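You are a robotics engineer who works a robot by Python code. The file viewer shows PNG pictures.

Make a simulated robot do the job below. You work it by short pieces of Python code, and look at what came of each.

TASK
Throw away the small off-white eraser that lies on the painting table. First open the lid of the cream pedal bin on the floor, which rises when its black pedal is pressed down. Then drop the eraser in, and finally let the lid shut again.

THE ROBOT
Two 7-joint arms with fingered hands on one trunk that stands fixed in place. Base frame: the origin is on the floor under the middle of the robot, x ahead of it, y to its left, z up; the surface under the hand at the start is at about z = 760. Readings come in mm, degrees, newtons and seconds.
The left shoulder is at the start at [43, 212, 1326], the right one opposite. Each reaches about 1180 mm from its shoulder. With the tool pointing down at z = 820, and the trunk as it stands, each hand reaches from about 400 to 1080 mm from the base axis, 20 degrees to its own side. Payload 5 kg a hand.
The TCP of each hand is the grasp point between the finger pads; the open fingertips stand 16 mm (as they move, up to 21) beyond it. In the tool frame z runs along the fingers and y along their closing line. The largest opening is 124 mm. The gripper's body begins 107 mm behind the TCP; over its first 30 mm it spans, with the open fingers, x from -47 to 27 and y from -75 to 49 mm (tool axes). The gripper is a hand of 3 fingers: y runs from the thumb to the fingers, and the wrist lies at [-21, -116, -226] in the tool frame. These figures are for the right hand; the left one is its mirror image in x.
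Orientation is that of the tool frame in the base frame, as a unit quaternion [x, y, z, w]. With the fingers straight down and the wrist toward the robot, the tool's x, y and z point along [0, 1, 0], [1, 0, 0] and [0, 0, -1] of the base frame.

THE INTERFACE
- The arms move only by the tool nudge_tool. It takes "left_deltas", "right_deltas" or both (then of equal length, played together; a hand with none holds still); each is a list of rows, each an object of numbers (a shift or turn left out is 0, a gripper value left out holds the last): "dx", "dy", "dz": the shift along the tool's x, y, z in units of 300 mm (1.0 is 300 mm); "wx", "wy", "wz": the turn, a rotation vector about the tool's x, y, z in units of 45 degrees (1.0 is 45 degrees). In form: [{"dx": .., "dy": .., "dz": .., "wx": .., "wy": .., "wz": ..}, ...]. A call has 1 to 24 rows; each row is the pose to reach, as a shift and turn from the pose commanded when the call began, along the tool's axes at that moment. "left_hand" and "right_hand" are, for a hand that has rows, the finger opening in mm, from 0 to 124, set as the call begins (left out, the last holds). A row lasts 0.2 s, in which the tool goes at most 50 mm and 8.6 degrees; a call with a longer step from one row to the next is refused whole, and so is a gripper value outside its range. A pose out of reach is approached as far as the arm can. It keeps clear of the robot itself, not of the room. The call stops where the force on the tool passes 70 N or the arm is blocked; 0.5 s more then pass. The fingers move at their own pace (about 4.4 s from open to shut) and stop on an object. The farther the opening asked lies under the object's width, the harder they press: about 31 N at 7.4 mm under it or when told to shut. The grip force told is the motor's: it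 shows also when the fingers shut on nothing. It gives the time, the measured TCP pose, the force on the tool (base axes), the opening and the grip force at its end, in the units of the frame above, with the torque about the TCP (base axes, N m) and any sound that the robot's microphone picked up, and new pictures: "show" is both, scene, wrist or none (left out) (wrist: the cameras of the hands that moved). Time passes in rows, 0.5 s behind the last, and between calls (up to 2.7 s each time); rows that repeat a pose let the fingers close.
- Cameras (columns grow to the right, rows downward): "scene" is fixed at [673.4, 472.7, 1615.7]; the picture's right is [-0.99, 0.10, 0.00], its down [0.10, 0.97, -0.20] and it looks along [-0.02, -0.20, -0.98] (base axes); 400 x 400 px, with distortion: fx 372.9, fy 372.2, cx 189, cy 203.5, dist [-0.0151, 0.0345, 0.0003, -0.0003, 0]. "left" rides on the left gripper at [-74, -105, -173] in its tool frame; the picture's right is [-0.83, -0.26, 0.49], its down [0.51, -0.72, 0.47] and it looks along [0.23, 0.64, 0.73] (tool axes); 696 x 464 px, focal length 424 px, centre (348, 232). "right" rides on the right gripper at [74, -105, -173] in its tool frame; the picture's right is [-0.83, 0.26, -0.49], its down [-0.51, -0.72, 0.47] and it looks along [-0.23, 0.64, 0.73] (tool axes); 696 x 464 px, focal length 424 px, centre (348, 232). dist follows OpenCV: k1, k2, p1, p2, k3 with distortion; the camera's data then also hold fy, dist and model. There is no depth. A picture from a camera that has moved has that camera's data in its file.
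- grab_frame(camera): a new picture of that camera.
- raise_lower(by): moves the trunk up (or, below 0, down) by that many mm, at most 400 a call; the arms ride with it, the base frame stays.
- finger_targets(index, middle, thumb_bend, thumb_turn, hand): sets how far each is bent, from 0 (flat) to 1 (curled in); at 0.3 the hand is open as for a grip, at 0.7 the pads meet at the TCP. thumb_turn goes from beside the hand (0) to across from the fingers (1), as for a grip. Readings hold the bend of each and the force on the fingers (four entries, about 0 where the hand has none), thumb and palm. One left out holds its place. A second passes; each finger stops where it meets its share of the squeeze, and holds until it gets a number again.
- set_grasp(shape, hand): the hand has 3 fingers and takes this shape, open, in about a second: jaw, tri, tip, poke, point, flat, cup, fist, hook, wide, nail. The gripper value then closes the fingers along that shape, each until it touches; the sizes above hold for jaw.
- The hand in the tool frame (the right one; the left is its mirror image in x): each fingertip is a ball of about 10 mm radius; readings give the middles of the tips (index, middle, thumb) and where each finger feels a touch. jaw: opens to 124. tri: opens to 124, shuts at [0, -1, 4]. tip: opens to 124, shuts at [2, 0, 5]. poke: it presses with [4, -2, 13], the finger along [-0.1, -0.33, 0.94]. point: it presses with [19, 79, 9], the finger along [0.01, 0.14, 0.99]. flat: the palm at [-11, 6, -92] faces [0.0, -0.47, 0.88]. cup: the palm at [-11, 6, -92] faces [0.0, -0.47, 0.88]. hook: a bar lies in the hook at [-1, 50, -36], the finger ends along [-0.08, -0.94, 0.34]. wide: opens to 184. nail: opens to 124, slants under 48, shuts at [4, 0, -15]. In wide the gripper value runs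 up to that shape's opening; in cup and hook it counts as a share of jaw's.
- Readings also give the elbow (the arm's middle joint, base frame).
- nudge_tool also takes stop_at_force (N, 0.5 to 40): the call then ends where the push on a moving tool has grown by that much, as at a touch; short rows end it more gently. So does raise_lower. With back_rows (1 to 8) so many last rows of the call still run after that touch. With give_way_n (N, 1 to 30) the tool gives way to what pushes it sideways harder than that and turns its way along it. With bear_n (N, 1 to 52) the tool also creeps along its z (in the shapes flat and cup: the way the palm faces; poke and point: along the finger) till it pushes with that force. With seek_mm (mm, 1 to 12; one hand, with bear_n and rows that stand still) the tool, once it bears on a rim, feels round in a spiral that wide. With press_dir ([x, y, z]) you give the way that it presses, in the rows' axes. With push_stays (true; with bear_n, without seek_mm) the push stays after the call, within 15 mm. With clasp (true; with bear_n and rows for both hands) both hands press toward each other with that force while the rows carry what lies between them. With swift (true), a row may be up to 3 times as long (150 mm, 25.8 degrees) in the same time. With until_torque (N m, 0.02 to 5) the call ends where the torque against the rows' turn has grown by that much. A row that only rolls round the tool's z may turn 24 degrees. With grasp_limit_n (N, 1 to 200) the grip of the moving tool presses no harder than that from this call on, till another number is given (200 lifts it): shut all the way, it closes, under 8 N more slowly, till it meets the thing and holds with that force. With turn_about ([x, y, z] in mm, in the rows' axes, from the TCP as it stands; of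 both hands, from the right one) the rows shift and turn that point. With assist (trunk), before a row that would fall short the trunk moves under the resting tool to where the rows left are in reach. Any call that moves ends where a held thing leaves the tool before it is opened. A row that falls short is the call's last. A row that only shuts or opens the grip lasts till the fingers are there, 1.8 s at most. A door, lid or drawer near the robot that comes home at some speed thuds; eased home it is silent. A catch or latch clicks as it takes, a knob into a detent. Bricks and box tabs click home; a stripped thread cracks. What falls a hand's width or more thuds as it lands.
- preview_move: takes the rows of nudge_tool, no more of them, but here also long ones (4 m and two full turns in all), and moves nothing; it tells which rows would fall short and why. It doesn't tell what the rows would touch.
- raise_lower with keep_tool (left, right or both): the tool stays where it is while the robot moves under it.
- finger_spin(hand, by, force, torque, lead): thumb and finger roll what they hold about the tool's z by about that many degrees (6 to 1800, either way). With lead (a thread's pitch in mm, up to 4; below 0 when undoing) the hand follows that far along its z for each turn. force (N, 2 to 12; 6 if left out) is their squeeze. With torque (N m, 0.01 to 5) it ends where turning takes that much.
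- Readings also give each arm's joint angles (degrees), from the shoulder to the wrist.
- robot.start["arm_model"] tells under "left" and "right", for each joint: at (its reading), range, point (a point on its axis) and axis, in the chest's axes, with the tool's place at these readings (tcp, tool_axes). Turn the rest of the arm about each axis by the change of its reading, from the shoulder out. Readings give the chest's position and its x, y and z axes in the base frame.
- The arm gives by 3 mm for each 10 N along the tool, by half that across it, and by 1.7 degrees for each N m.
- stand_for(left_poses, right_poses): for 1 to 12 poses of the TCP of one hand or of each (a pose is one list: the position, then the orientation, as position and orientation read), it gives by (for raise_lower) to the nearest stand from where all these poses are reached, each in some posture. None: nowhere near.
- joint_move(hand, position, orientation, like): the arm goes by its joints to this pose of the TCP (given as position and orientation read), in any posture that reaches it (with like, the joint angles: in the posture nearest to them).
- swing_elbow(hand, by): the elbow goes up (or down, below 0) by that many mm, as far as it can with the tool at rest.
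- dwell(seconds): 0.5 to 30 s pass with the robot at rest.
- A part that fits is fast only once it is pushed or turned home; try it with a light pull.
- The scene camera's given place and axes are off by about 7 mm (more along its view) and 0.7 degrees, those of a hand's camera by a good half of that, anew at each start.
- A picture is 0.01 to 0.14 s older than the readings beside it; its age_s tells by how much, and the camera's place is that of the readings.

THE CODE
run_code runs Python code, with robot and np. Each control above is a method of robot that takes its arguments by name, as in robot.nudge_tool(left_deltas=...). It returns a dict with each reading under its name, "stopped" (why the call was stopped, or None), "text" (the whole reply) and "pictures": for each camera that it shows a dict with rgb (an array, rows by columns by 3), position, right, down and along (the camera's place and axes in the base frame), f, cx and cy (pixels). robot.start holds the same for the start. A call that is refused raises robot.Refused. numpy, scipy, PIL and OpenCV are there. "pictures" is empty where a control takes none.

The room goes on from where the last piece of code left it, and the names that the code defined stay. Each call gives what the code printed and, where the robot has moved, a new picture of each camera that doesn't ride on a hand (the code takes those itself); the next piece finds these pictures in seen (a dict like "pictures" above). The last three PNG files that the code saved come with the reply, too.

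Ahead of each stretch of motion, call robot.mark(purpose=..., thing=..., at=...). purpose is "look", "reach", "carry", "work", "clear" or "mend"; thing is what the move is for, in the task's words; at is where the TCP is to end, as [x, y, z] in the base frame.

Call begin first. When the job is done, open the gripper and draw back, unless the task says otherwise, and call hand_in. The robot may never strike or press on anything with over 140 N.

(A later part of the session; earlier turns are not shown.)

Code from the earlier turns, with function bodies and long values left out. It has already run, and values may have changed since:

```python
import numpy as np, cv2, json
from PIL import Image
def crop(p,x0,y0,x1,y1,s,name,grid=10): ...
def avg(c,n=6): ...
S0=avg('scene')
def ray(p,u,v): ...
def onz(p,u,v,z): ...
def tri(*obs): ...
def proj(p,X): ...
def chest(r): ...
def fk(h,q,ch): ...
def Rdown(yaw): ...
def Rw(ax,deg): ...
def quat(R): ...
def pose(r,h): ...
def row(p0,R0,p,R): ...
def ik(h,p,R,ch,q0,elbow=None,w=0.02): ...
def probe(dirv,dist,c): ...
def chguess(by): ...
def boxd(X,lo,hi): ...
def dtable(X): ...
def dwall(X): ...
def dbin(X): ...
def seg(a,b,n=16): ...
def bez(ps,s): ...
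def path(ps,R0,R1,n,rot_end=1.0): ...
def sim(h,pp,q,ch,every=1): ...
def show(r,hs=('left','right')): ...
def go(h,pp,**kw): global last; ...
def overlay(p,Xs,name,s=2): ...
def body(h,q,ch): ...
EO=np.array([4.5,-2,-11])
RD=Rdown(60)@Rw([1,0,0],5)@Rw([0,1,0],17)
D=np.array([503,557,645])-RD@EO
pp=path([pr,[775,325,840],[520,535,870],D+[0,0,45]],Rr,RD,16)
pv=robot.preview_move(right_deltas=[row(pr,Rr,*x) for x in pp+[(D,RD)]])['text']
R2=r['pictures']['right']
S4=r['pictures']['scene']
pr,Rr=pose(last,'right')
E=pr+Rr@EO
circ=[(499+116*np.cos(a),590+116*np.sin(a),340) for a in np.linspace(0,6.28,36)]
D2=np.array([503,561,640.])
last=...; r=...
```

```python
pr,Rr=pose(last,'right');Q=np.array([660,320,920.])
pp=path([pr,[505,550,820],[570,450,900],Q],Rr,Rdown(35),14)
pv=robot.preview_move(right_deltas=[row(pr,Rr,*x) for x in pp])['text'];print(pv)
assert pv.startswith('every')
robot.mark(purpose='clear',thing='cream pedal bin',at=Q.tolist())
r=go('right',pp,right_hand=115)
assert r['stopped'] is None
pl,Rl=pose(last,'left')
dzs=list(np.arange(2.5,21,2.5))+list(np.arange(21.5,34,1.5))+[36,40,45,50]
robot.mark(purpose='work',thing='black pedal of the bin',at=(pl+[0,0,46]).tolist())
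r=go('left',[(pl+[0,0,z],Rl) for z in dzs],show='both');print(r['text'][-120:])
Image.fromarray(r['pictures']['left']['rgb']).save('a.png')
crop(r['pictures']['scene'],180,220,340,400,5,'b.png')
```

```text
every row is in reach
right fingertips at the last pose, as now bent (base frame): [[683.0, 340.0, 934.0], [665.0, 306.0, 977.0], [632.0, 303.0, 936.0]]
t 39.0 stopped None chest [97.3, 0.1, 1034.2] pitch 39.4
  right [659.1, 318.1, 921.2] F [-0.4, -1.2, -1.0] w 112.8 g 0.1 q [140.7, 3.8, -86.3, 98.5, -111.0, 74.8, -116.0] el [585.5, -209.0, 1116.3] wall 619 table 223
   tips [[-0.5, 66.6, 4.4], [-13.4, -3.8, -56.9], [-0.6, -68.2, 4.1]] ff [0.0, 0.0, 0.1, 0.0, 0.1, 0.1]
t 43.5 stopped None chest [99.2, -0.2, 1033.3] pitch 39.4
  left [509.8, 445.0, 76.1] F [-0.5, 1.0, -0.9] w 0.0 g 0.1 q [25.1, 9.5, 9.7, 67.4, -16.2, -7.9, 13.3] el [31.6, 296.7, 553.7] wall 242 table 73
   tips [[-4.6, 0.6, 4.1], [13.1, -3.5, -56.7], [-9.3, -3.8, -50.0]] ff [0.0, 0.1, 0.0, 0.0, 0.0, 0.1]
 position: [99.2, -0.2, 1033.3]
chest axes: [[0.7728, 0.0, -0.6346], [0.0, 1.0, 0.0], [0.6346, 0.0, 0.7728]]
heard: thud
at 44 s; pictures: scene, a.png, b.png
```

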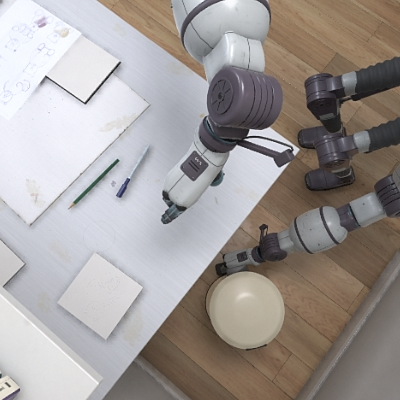

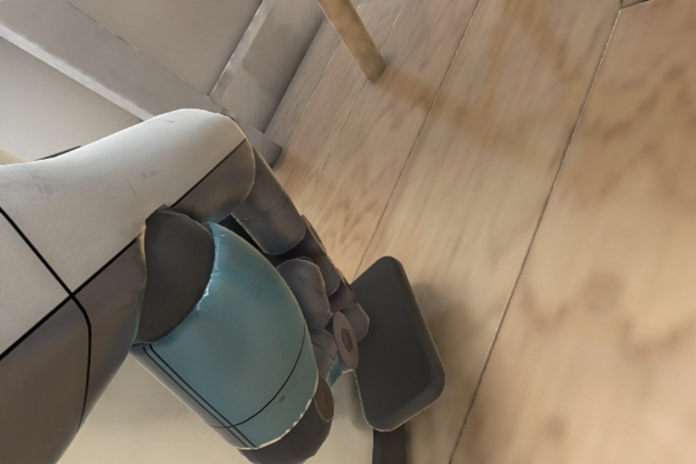

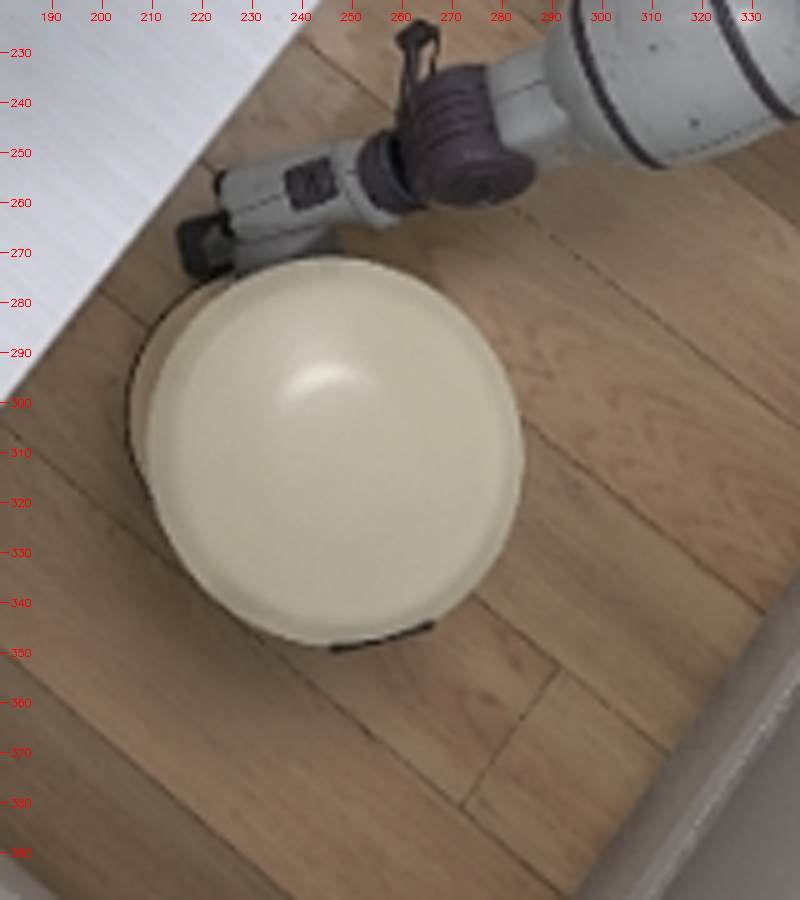

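```python
pl,Rl=pose(last,'left');Q=np.array([425,390,470.])
pp=path([pl,[475,395,220],Q],Rl,Rl,13)
pv=robot.preview_move(left_deltas=[row(pl,Rl,*x) for x in pp])['text'];print(pv)
assert pv.startswith('every')
robot.mark(purpose='clear',thing='cream pedal bin',at=Q.tolist())
r=go('left',pp)
assert r['stopped'] is None
r=robot.set_grasp(shape='jaw',hand='left');last={**last,**r};show(last)
S5=avg('scene',4)
Image.fromarray(np.hstack([S0['rgb'],S5['rgb']])).resize((1600,800),Image.LANCZOS).save('a.png')
Image.fromarray(robot.grab_frame(camera='left')['pictures']['left']['rgb']).save('b.png')
```

```text
every row is in reach
left fingertips at the last pose, as now bent (base frame): [[428.0, 387.0, 466.0], [412.0, 387.0, 527.0], [416.0, 368.0, 515.0]]
t 46.6 stopped None chest [99.3, -0.2, 1033.1] pitch 39.4
  left [424.9, 390.7, 470.2] F [0.5, 1.0, 0.0] w 0.0 g 0.1 q [-3.1, 17.9, 12.2, 136.8, -2.7, -52.1, 12.8] el [-166.2, 365.3, 663.6] wall 53 table 88
   tips [[-4.6, 0.6, 4.1], [13.1, -3.5, -56.7], [-9.3, -3.8, -50.0]] ff [0.0, 0.0, 0.0, 0.0, 0.0, 0.0]
t 47.5 stopped None chest [99.3, -0.2, 1033.1] pitch 39.4
  left [425.0, 390.4, 470.4] F [0.1, 0.0, 0.7] w 114.4 g 0.1 q [-3.1, 17.9, 12.2, 136.8, -2.7, -52.2, 12.7] el [-170.2, 367.0, 663.0] wall 53 table 88
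   tips [[-8.1, 68.5, 3.8], [15.1, 62.5, 6.2], [0.1, -67.7, 2.6]] ff [0.0, 0.0, 0.0, 0.0, 0.1, 0.1]
  right [660.8, 318.2, 918.9] F [0.5, 0.1, 0.7] w 112.8 g 0.1 q [140.7, 3.7, -86.3, 98.5, -111.0, 74.9, -116.0] el [585.4, -203.1, 1117.2] wall 620 table 221
   tips [[-0.5, 66.6, 4.4], [-13.4, -3.8, -56.9], [-0.6, -68.2, 4.1]] ff [0.0, 0.1, 0.0, 0.0, 0.1, 0.0]
at 48 s; pictures: scene, a.png, b.png
```

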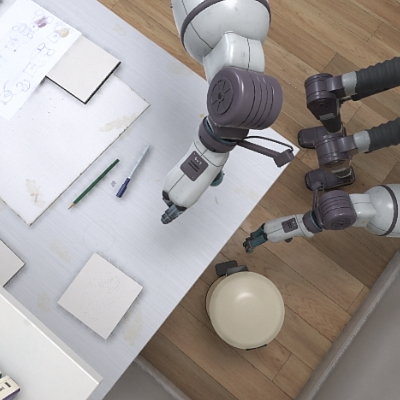

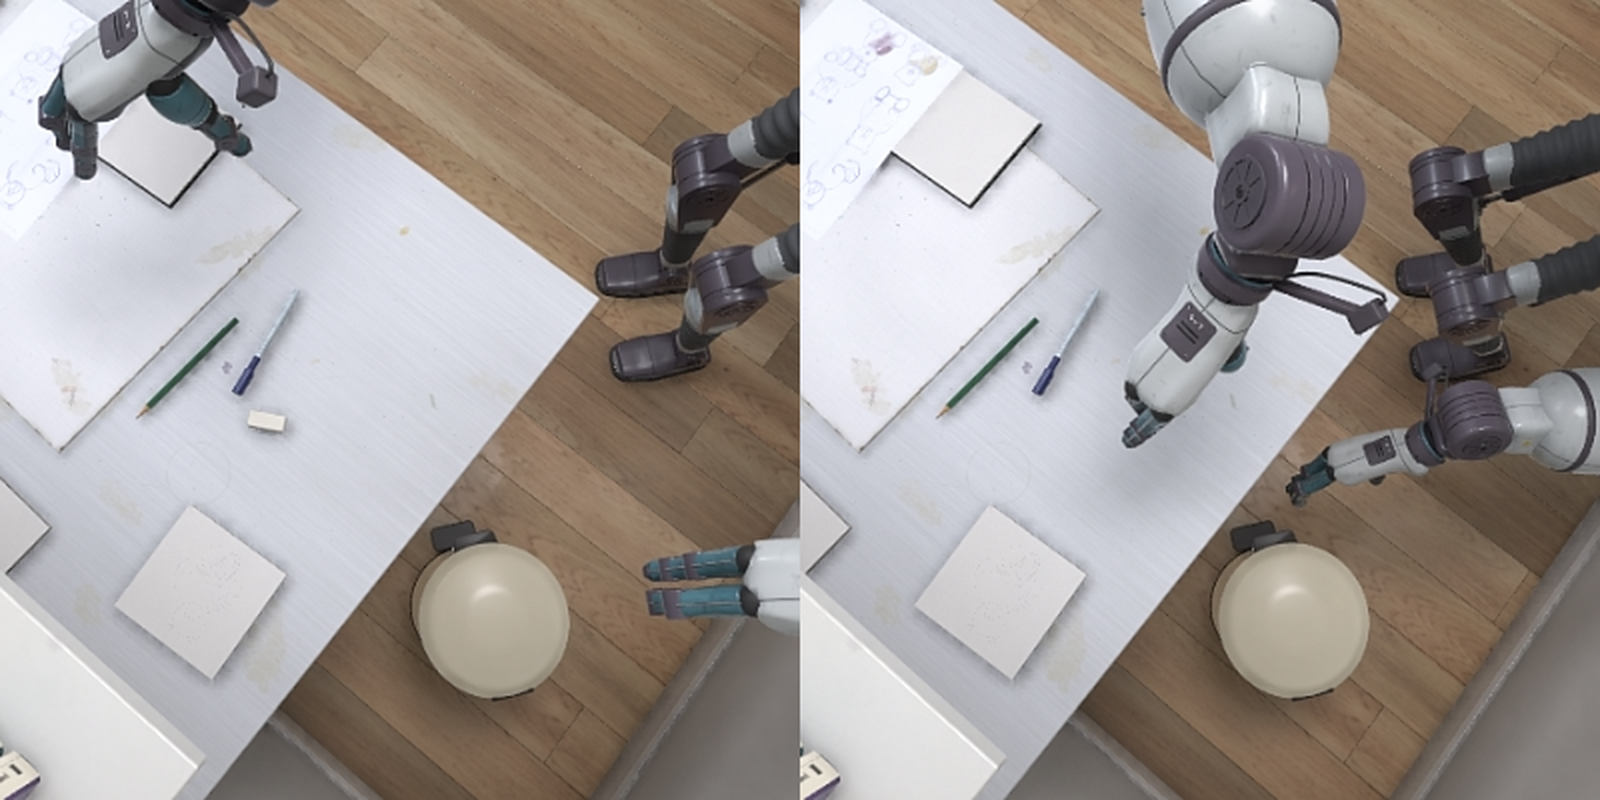

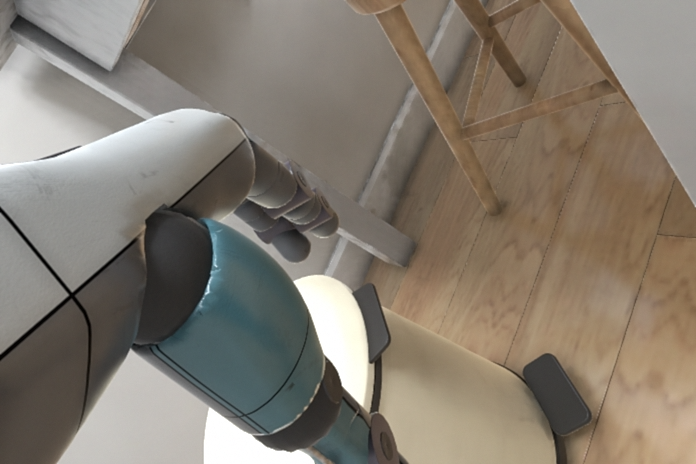

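Request:
hand_in()

```text
Handed in.
```

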